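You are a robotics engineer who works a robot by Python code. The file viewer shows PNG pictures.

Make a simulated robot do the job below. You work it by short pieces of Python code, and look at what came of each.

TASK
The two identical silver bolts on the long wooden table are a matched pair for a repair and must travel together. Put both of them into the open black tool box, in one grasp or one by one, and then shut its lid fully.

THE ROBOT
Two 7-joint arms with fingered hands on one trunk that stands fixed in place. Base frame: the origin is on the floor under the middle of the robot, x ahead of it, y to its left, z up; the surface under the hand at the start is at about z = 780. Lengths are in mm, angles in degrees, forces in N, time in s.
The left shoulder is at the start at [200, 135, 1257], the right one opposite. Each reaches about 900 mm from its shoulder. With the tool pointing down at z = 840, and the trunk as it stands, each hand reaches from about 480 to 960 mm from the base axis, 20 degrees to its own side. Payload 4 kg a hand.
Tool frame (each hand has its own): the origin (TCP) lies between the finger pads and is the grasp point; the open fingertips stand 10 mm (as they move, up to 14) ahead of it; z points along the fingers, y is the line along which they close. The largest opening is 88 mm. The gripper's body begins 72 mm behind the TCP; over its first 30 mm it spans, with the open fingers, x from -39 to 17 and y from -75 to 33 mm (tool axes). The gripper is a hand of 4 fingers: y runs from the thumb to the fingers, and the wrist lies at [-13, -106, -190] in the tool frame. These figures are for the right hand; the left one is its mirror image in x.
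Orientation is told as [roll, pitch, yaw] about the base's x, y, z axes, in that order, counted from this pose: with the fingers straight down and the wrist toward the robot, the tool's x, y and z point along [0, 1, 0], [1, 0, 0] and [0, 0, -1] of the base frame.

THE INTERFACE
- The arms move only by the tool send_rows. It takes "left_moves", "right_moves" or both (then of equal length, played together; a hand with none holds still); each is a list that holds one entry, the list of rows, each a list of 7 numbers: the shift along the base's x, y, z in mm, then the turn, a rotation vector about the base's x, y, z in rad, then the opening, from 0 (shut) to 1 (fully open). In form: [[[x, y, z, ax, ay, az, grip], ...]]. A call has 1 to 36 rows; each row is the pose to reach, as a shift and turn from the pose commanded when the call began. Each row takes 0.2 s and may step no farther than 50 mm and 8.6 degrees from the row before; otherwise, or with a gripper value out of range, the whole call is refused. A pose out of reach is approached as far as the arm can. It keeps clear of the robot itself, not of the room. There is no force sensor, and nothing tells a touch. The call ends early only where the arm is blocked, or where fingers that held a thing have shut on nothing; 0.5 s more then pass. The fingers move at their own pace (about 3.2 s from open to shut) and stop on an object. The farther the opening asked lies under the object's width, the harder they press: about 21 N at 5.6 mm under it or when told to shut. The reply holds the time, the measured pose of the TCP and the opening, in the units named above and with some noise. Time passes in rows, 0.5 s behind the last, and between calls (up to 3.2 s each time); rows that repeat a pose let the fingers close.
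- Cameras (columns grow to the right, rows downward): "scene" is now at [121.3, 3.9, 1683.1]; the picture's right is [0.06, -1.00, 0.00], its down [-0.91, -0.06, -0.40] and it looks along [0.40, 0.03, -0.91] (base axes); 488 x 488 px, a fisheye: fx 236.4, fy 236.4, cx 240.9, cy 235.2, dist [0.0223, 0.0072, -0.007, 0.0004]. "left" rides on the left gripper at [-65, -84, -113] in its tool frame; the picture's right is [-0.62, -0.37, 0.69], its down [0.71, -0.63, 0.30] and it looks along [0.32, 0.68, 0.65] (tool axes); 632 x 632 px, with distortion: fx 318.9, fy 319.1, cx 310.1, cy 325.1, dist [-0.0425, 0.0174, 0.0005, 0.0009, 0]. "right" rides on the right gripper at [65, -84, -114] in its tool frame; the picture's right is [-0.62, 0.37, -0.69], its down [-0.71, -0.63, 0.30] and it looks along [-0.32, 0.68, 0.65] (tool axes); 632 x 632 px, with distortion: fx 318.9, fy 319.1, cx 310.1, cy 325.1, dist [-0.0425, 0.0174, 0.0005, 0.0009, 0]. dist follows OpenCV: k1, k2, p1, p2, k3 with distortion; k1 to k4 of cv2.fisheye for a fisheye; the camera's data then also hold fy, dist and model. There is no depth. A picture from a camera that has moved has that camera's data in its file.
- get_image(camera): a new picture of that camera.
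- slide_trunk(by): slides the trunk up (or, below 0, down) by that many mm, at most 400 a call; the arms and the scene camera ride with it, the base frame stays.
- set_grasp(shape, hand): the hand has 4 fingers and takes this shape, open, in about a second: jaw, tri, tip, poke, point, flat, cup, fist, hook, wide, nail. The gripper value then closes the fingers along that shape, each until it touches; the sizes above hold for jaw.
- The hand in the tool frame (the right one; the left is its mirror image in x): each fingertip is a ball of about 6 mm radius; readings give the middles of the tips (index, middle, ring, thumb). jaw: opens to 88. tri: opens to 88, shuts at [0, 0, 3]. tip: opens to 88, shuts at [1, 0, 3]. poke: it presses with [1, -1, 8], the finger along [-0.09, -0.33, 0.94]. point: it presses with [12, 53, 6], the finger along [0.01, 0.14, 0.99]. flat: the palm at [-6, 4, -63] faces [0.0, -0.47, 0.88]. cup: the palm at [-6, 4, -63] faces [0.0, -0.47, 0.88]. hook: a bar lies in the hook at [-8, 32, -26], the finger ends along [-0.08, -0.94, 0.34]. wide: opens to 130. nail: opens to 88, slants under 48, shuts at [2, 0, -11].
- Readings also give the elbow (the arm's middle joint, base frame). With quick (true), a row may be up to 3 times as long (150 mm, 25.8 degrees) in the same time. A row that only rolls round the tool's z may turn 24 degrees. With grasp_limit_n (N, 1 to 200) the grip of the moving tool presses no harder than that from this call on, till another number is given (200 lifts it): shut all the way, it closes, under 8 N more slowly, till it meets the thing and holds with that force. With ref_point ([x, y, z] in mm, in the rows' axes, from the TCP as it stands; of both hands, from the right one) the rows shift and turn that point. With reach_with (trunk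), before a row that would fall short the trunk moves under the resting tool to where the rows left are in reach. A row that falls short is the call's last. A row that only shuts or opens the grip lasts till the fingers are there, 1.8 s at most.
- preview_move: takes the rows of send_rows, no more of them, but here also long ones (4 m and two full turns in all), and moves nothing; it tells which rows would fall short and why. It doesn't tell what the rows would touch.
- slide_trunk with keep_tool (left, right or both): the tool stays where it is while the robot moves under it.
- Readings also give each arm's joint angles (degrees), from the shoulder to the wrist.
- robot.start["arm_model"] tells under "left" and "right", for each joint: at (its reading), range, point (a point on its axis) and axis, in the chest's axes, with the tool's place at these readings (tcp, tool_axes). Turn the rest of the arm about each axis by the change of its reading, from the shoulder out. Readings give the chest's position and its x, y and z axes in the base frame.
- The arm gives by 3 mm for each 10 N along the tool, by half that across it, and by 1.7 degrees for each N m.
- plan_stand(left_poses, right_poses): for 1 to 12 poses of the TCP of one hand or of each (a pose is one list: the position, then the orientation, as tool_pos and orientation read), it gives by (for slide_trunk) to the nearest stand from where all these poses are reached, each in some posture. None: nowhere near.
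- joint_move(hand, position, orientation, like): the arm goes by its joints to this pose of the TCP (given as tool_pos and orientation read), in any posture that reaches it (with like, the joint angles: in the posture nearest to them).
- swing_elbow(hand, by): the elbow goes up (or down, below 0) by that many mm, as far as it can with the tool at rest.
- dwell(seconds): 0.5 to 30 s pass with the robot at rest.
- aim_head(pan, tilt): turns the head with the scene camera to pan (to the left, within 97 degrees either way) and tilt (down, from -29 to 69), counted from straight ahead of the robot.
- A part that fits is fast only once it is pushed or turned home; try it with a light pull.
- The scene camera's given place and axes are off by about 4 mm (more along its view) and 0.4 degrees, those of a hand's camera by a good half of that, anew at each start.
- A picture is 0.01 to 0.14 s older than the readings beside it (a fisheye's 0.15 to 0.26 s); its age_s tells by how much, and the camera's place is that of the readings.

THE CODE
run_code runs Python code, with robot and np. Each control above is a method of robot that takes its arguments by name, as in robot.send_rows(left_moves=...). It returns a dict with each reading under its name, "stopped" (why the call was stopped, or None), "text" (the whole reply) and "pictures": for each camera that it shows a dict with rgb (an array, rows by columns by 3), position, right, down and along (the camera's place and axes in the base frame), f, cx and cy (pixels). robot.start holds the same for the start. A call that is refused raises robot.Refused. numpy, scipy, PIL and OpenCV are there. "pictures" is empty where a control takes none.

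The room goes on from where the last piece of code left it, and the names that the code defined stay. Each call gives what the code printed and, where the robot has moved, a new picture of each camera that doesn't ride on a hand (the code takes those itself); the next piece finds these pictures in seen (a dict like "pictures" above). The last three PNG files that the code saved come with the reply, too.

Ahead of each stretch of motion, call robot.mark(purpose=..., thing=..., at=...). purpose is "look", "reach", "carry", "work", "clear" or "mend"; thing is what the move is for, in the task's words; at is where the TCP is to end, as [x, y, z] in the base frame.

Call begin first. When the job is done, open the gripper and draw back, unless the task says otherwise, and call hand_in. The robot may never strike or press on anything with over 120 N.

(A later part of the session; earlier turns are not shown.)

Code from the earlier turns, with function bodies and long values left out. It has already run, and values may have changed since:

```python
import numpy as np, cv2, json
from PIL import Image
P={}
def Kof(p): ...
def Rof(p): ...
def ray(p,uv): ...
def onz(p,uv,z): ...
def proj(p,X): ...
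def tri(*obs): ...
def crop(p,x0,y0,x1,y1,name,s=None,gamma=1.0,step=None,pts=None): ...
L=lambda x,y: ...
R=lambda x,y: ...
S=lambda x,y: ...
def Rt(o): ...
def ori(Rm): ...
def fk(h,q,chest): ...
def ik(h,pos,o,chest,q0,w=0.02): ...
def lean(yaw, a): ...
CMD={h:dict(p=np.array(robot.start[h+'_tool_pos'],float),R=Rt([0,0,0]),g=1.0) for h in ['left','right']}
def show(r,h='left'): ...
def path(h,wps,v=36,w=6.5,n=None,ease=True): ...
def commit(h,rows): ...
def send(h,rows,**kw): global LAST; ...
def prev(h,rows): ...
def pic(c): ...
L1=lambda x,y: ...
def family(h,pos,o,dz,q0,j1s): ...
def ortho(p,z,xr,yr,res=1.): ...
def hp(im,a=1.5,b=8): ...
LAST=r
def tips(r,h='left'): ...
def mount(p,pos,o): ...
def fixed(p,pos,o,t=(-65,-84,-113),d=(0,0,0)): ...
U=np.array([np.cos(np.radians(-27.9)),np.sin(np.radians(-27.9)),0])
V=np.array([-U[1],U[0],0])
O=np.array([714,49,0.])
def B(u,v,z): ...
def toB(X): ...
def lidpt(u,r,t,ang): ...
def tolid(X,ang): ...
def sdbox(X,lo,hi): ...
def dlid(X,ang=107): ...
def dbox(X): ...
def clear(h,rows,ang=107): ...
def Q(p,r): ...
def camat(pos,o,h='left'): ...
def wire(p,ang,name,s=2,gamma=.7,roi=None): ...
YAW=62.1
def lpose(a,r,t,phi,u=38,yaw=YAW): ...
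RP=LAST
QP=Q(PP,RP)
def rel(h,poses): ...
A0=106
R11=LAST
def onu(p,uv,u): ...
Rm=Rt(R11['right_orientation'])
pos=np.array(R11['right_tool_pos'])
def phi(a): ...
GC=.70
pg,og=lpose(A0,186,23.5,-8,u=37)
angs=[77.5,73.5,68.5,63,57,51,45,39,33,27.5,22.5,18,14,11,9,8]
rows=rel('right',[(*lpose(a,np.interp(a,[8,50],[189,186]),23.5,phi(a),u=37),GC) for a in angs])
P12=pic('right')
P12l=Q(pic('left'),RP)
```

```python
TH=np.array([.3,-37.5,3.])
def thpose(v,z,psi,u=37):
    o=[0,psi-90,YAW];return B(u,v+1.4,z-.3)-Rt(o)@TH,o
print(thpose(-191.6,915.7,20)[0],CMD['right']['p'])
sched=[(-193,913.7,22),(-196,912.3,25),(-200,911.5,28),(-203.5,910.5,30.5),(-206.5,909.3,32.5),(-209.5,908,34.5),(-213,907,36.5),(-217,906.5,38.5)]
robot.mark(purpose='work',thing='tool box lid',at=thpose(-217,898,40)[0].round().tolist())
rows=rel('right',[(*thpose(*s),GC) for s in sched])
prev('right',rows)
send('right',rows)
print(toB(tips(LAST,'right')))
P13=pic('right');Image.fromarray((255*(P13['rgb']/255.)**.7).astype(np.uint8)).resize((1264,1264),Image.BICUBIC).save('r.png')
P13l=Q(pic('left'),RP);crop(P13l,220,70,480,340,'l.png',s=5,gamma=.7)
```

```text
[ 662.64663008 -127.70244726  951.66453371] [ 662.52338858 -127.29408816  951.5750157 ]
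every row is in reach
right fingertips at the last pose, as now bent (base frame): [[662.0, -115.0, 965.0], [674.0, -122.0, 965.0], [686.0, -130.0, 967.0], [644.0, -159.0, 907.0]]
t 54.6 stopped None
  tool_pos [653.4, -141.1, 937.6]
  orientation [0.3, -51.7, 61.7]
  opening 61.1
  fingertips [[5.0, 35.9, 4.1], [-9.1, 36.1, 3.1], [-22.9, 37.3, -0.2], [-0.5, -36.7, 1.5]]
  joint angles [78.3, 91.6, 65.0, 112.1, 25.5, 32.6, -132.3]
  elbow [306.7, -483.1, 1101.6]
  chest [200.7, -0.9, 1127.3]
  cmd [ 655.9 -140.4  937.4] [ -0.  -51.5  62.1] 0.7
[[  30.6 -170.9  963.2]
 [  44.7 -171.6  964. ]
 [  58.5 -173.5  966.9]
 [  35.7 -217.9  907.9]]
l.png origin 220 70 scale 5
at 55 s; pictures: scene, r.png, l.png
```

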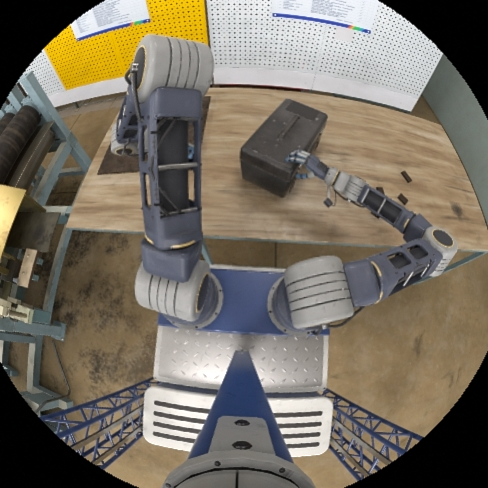

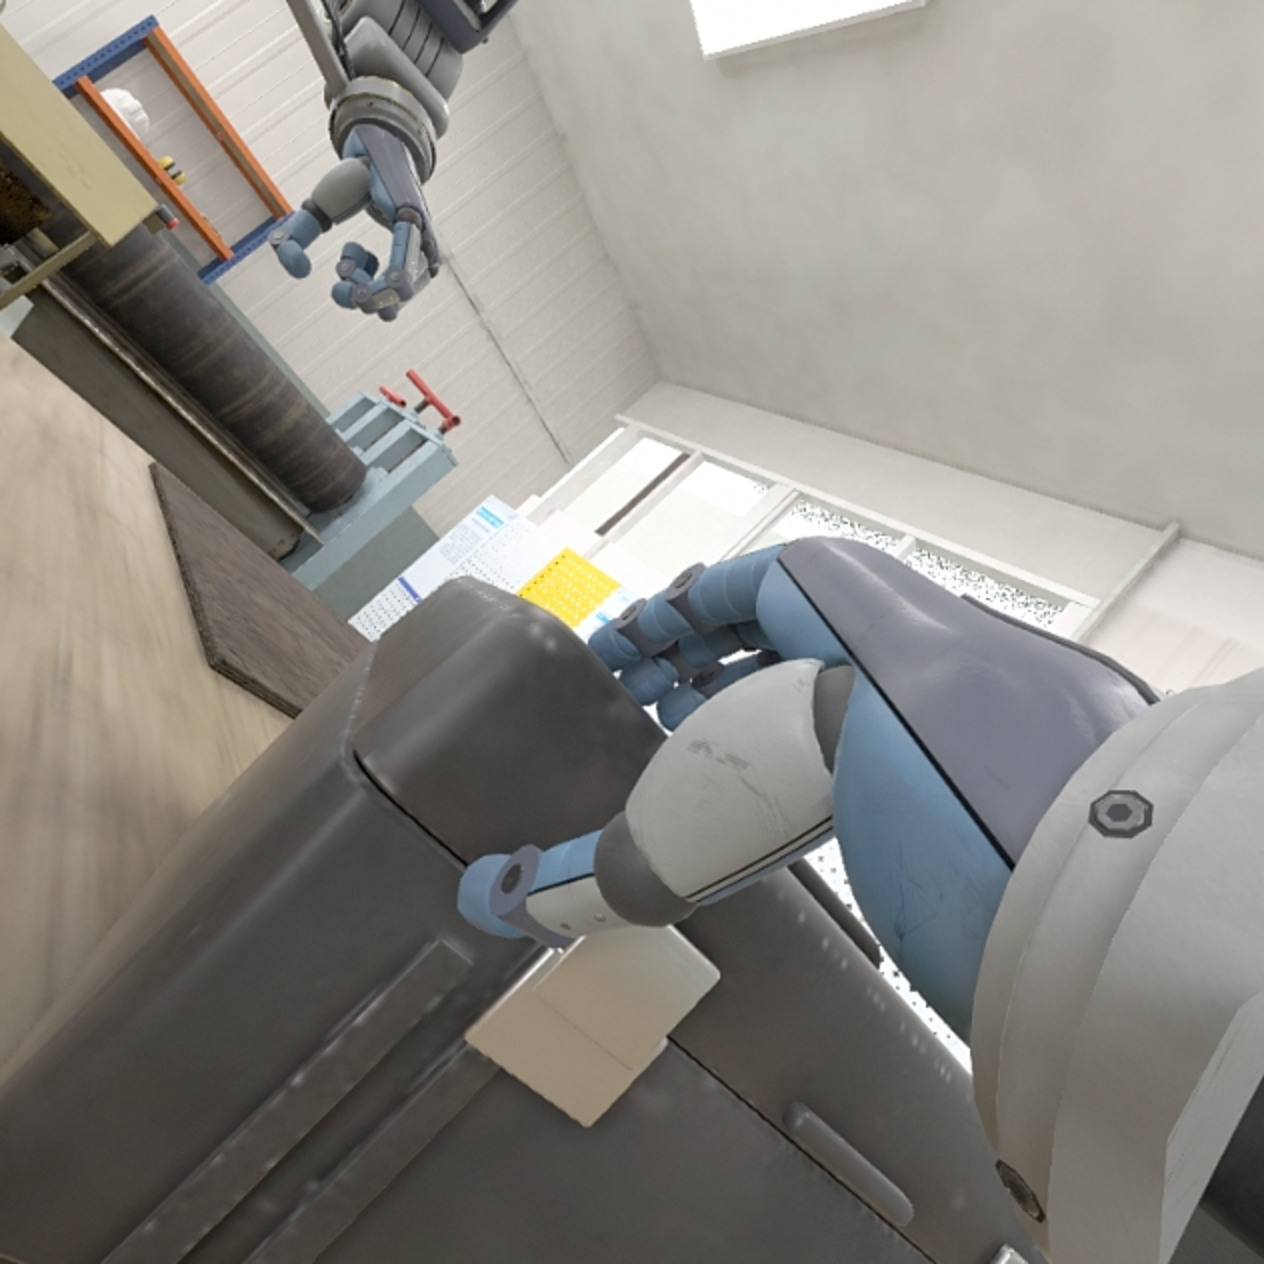

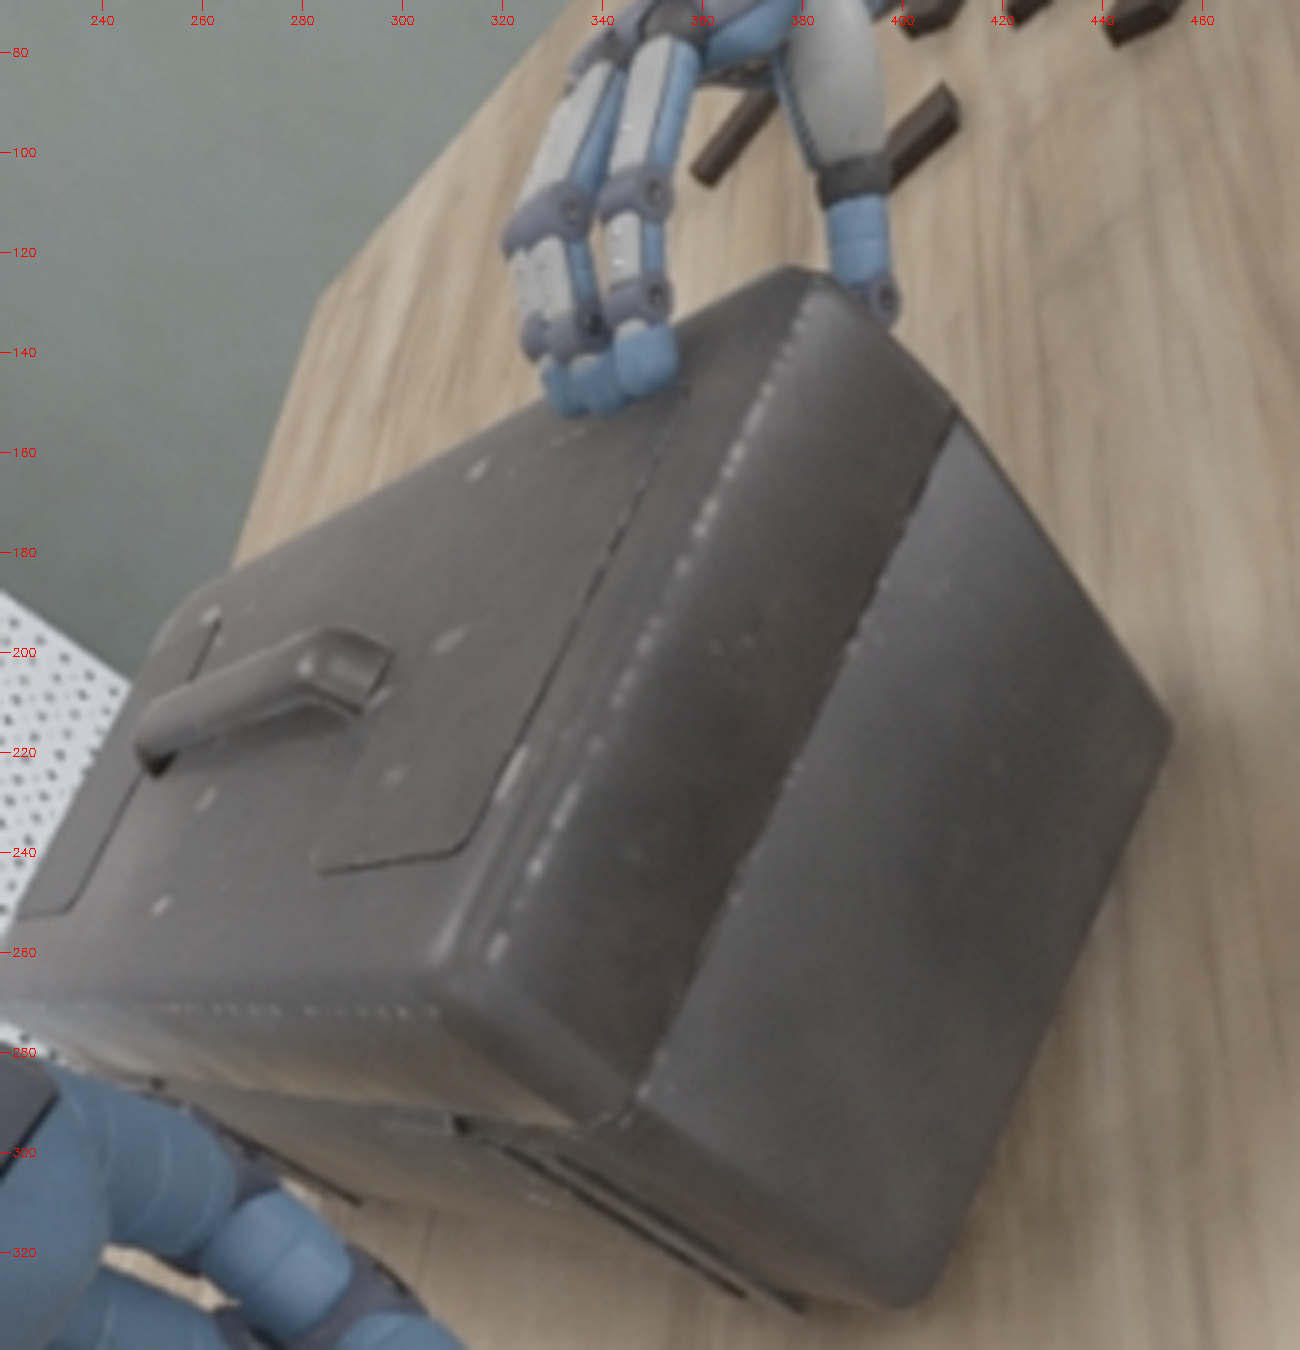

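```python
pe=CMD['right']['p']-85*V+np.array([0,0,95])
robot.mark(purpose='clear',thing='tool box lid',at=pe.round().tolist())
rr=path('right',[(CMD['right']['p']-25*V+[0,0,25],None,.76),(pe,[0,-42,55],1.)],n=10)
rl=path('left',[(CMD['left']['p']+[-10,10,25],None,1.)],n=10)
print(robot.preview_move(left_moves=[rl.tolist()],right_moves=[rr.tolist()])['text'])
r=robot.send_rows(left_moves=[rl.tolist()],right_moves=[rr.tolist()]);commit('left',rl);commit('right',rr);LAST=r;print(r['text'])
Pe=pic('right');Image.fromarray((255*(Pe['rgb']/255.)**.7).astype(np.uint8)).resize((1264,1264),Image.BICUBIC).save('r.png')
wire(Q(pic('left'),r),0,'l.png')
Se=pic('scene')
Image.fromarray(np.vstack([ortho(p,782,(430,1350),(-900,800),1.5) for p in [P['scene'],Se]])).save('o.png')
```

```text
every row is in reach
left fingertips at the last pose, as now bent (base frame): [[604.0, 205.0, 1044.0], [597.0, 231.0, 1069.0], [607.0, 242.0, 1076.0], [584.0, 235.0, 1038.0]]
right fingertips at the last pose, as now bent (base frame): [[627.0, -188.0, 1054.0], [638.0, -197.0, 1055.0], [649.0, -206.0, 1058.0], [600.0, -236.0, 1007.0]]
time: 57.1
left_tool_pos: [597.1, 217.6, 1031.6]
left_orientation: [-0.2, -10.0, -56.9]
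left_opening: 82.0
left_shape: nail
left_fingertips: [[-0.3, 49.1, 2.0], [7.0, -3.3, -39.8], [20.8, -6.3, -47.1], [0.0, -50.5, 0.8]]
left_joint angles: [-9.1, 33.7, -51.2, 121.8, 77.4, 77.7, -145.3]
left_elbow: [421.3, 128.0, 1415.0]
right_tool_pos: [613.9, -215.2, 1034.4]
right_orientation: [0.1, -41.8, 54.7]
right_opening: 86.7
right_shape: jaw
right_fingertips: [[6.1, 49.0, 2.5], [-9.3, 49.6, 3.7], [-23.0, 49.5, 0.1], [-0.1, -50.1, 2.1]]
right_joint angles: [91.4, 69.9, 71.1, 121.6, 30.6, 32.0, -122.0]
right_elbow: [226.4, -480.7, 1243.5]
left joints allow a turn about the tool's z of: [170.0, -360.0]
right joints allow a turn about the tool's z of: [360.0, -160.0]
trunk travel left (down, up): [-584.0, 186.0]
chest position: [202.0, -0.2, 1128.2]
chest axes: [[1.0, 0.0, -0.0013], [0.0, 1.0, 0.0003], [0.0013, -0.0003, 1.0]]
head pan, tilt: [3.7, 66.1]
at 57 s; pictures: scene, r.png, l.png, o.png
```

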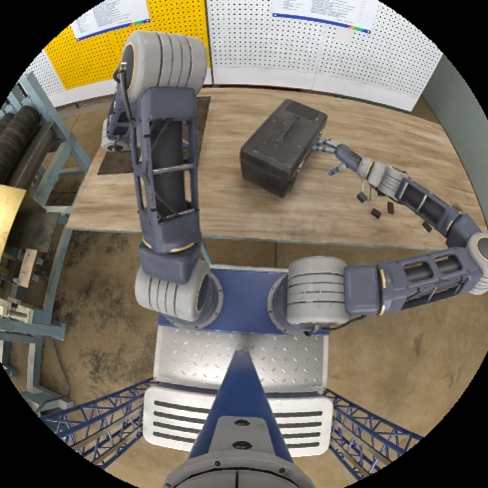

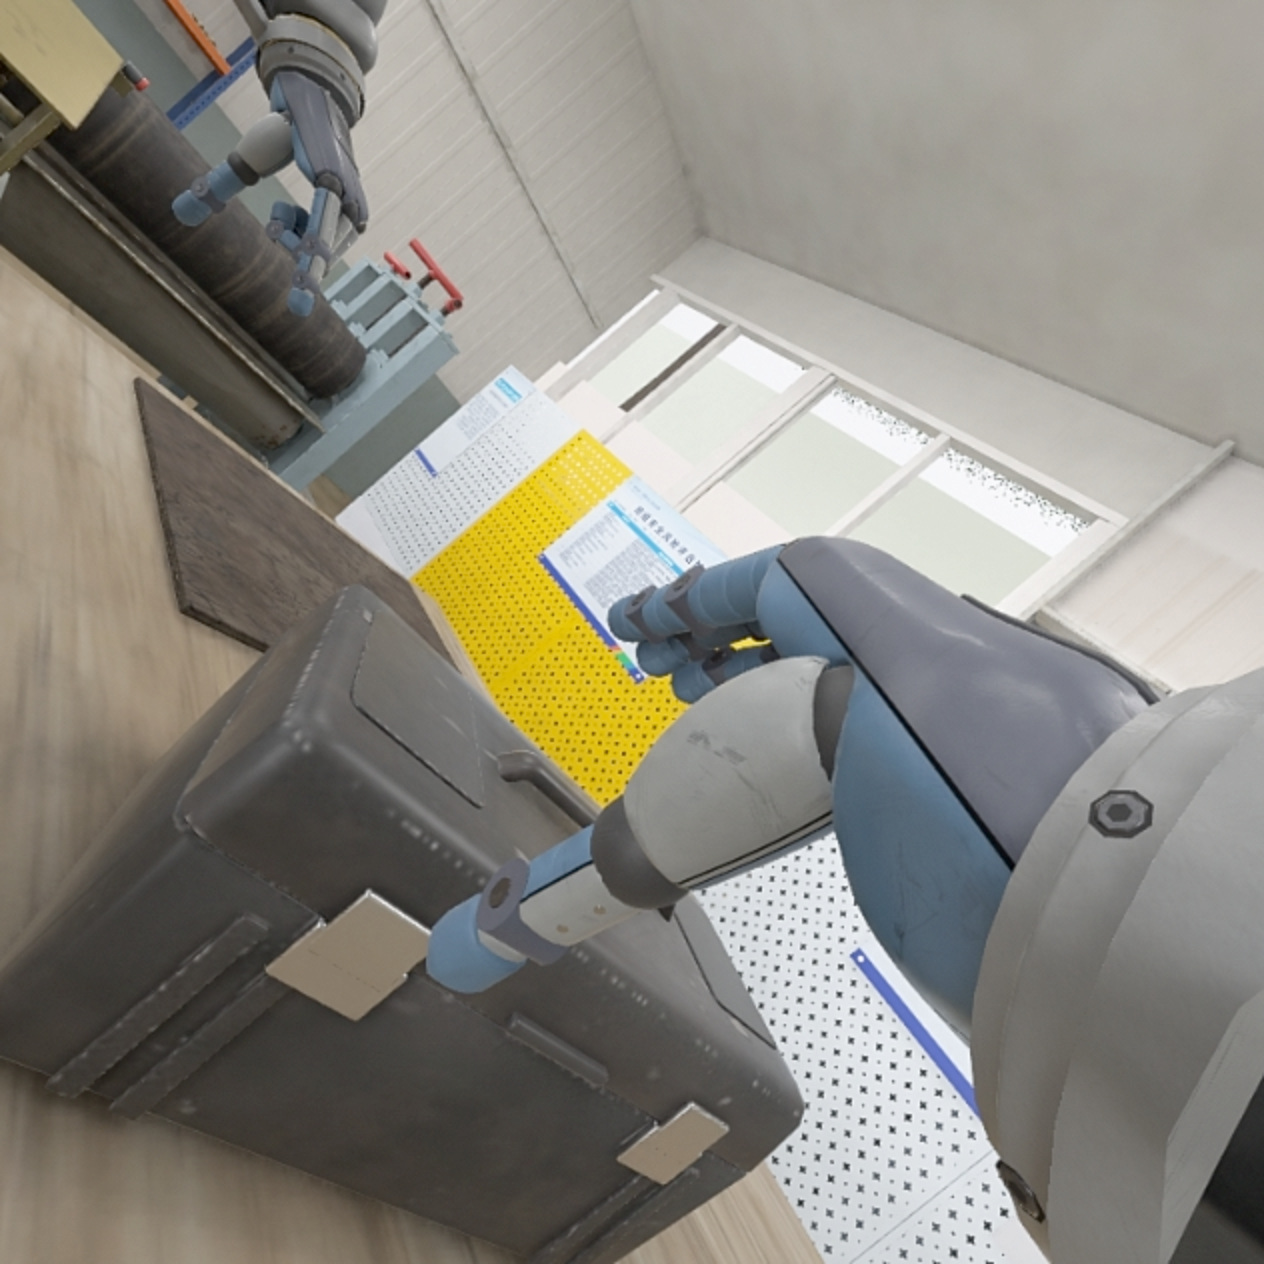

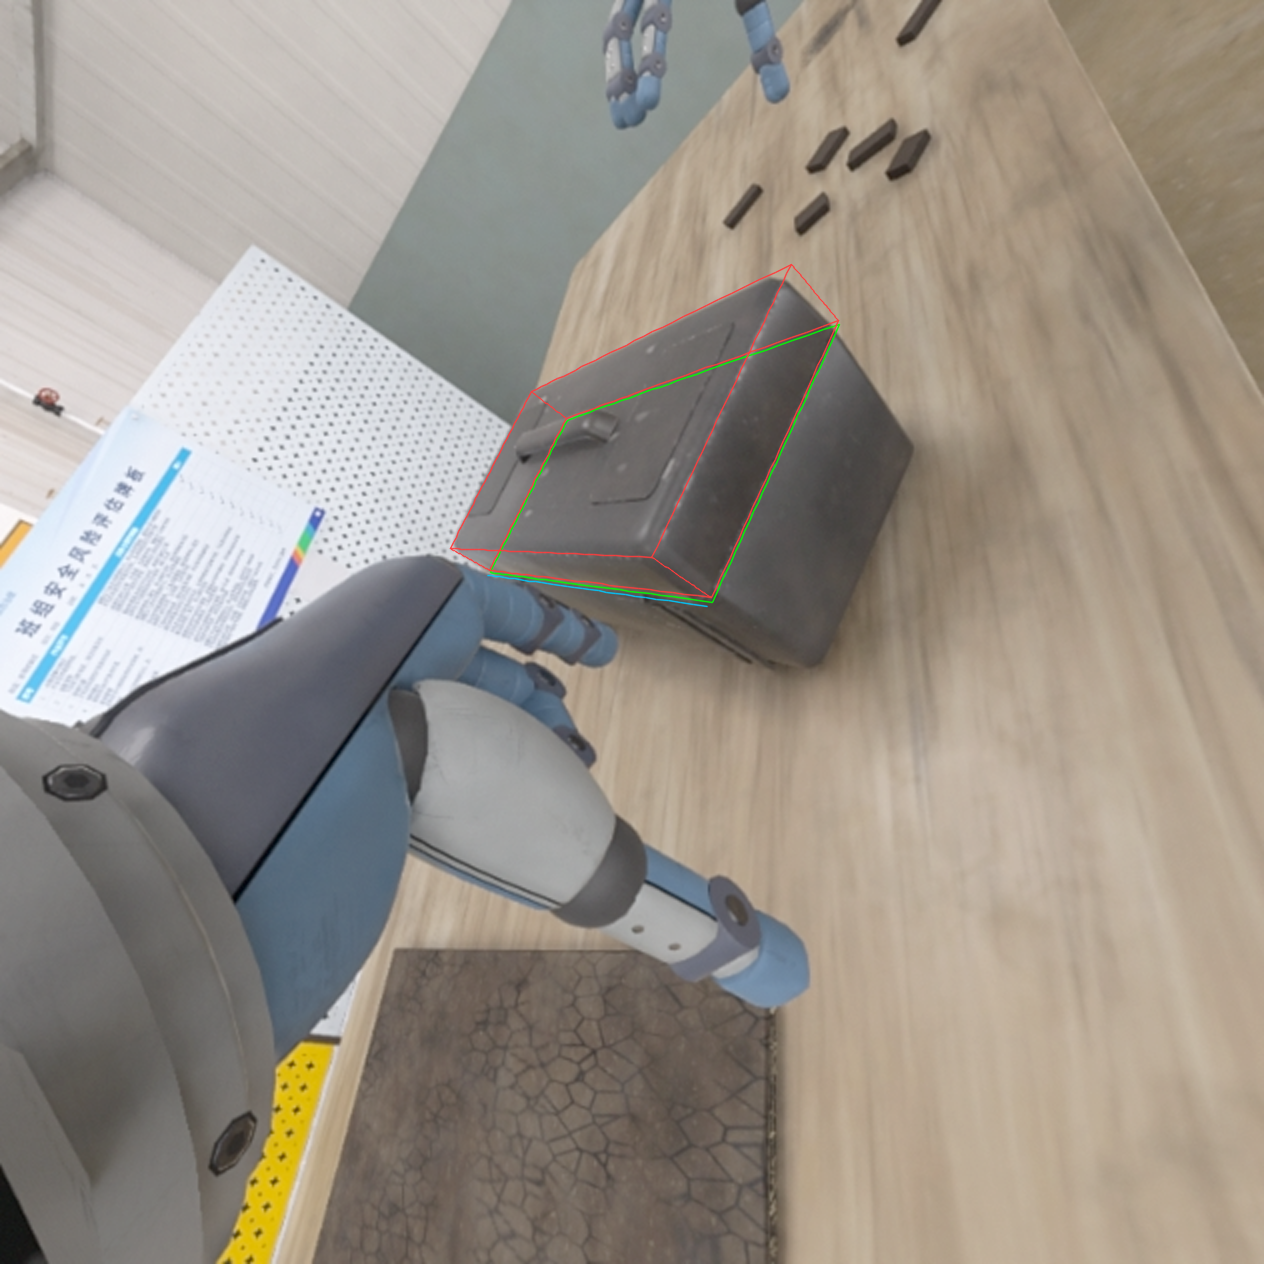

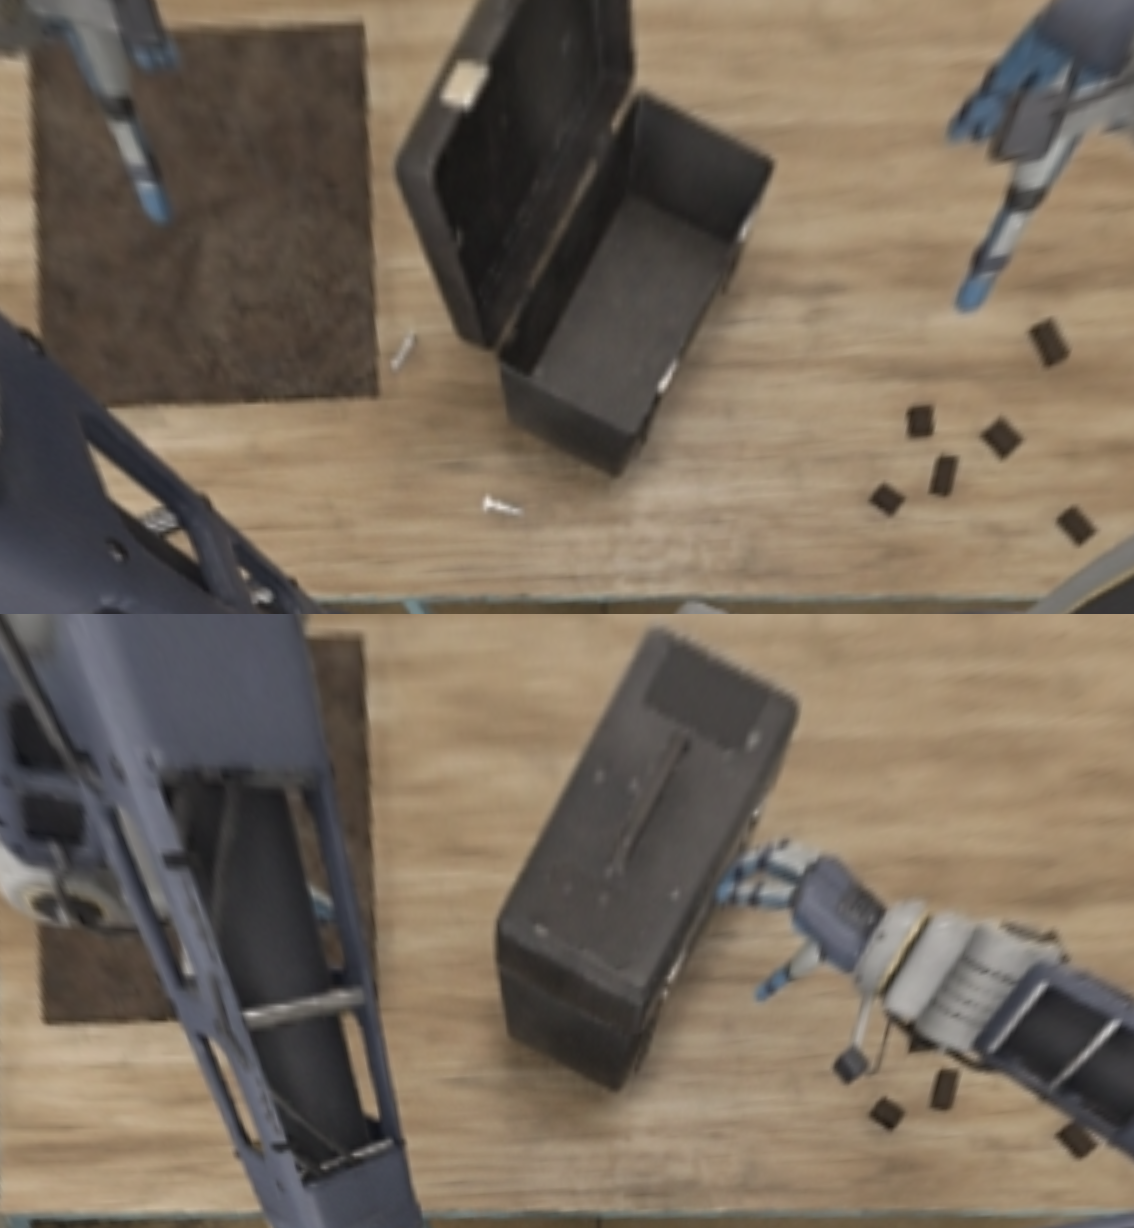

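Request:
hand_in()

```text
Handed in.
```

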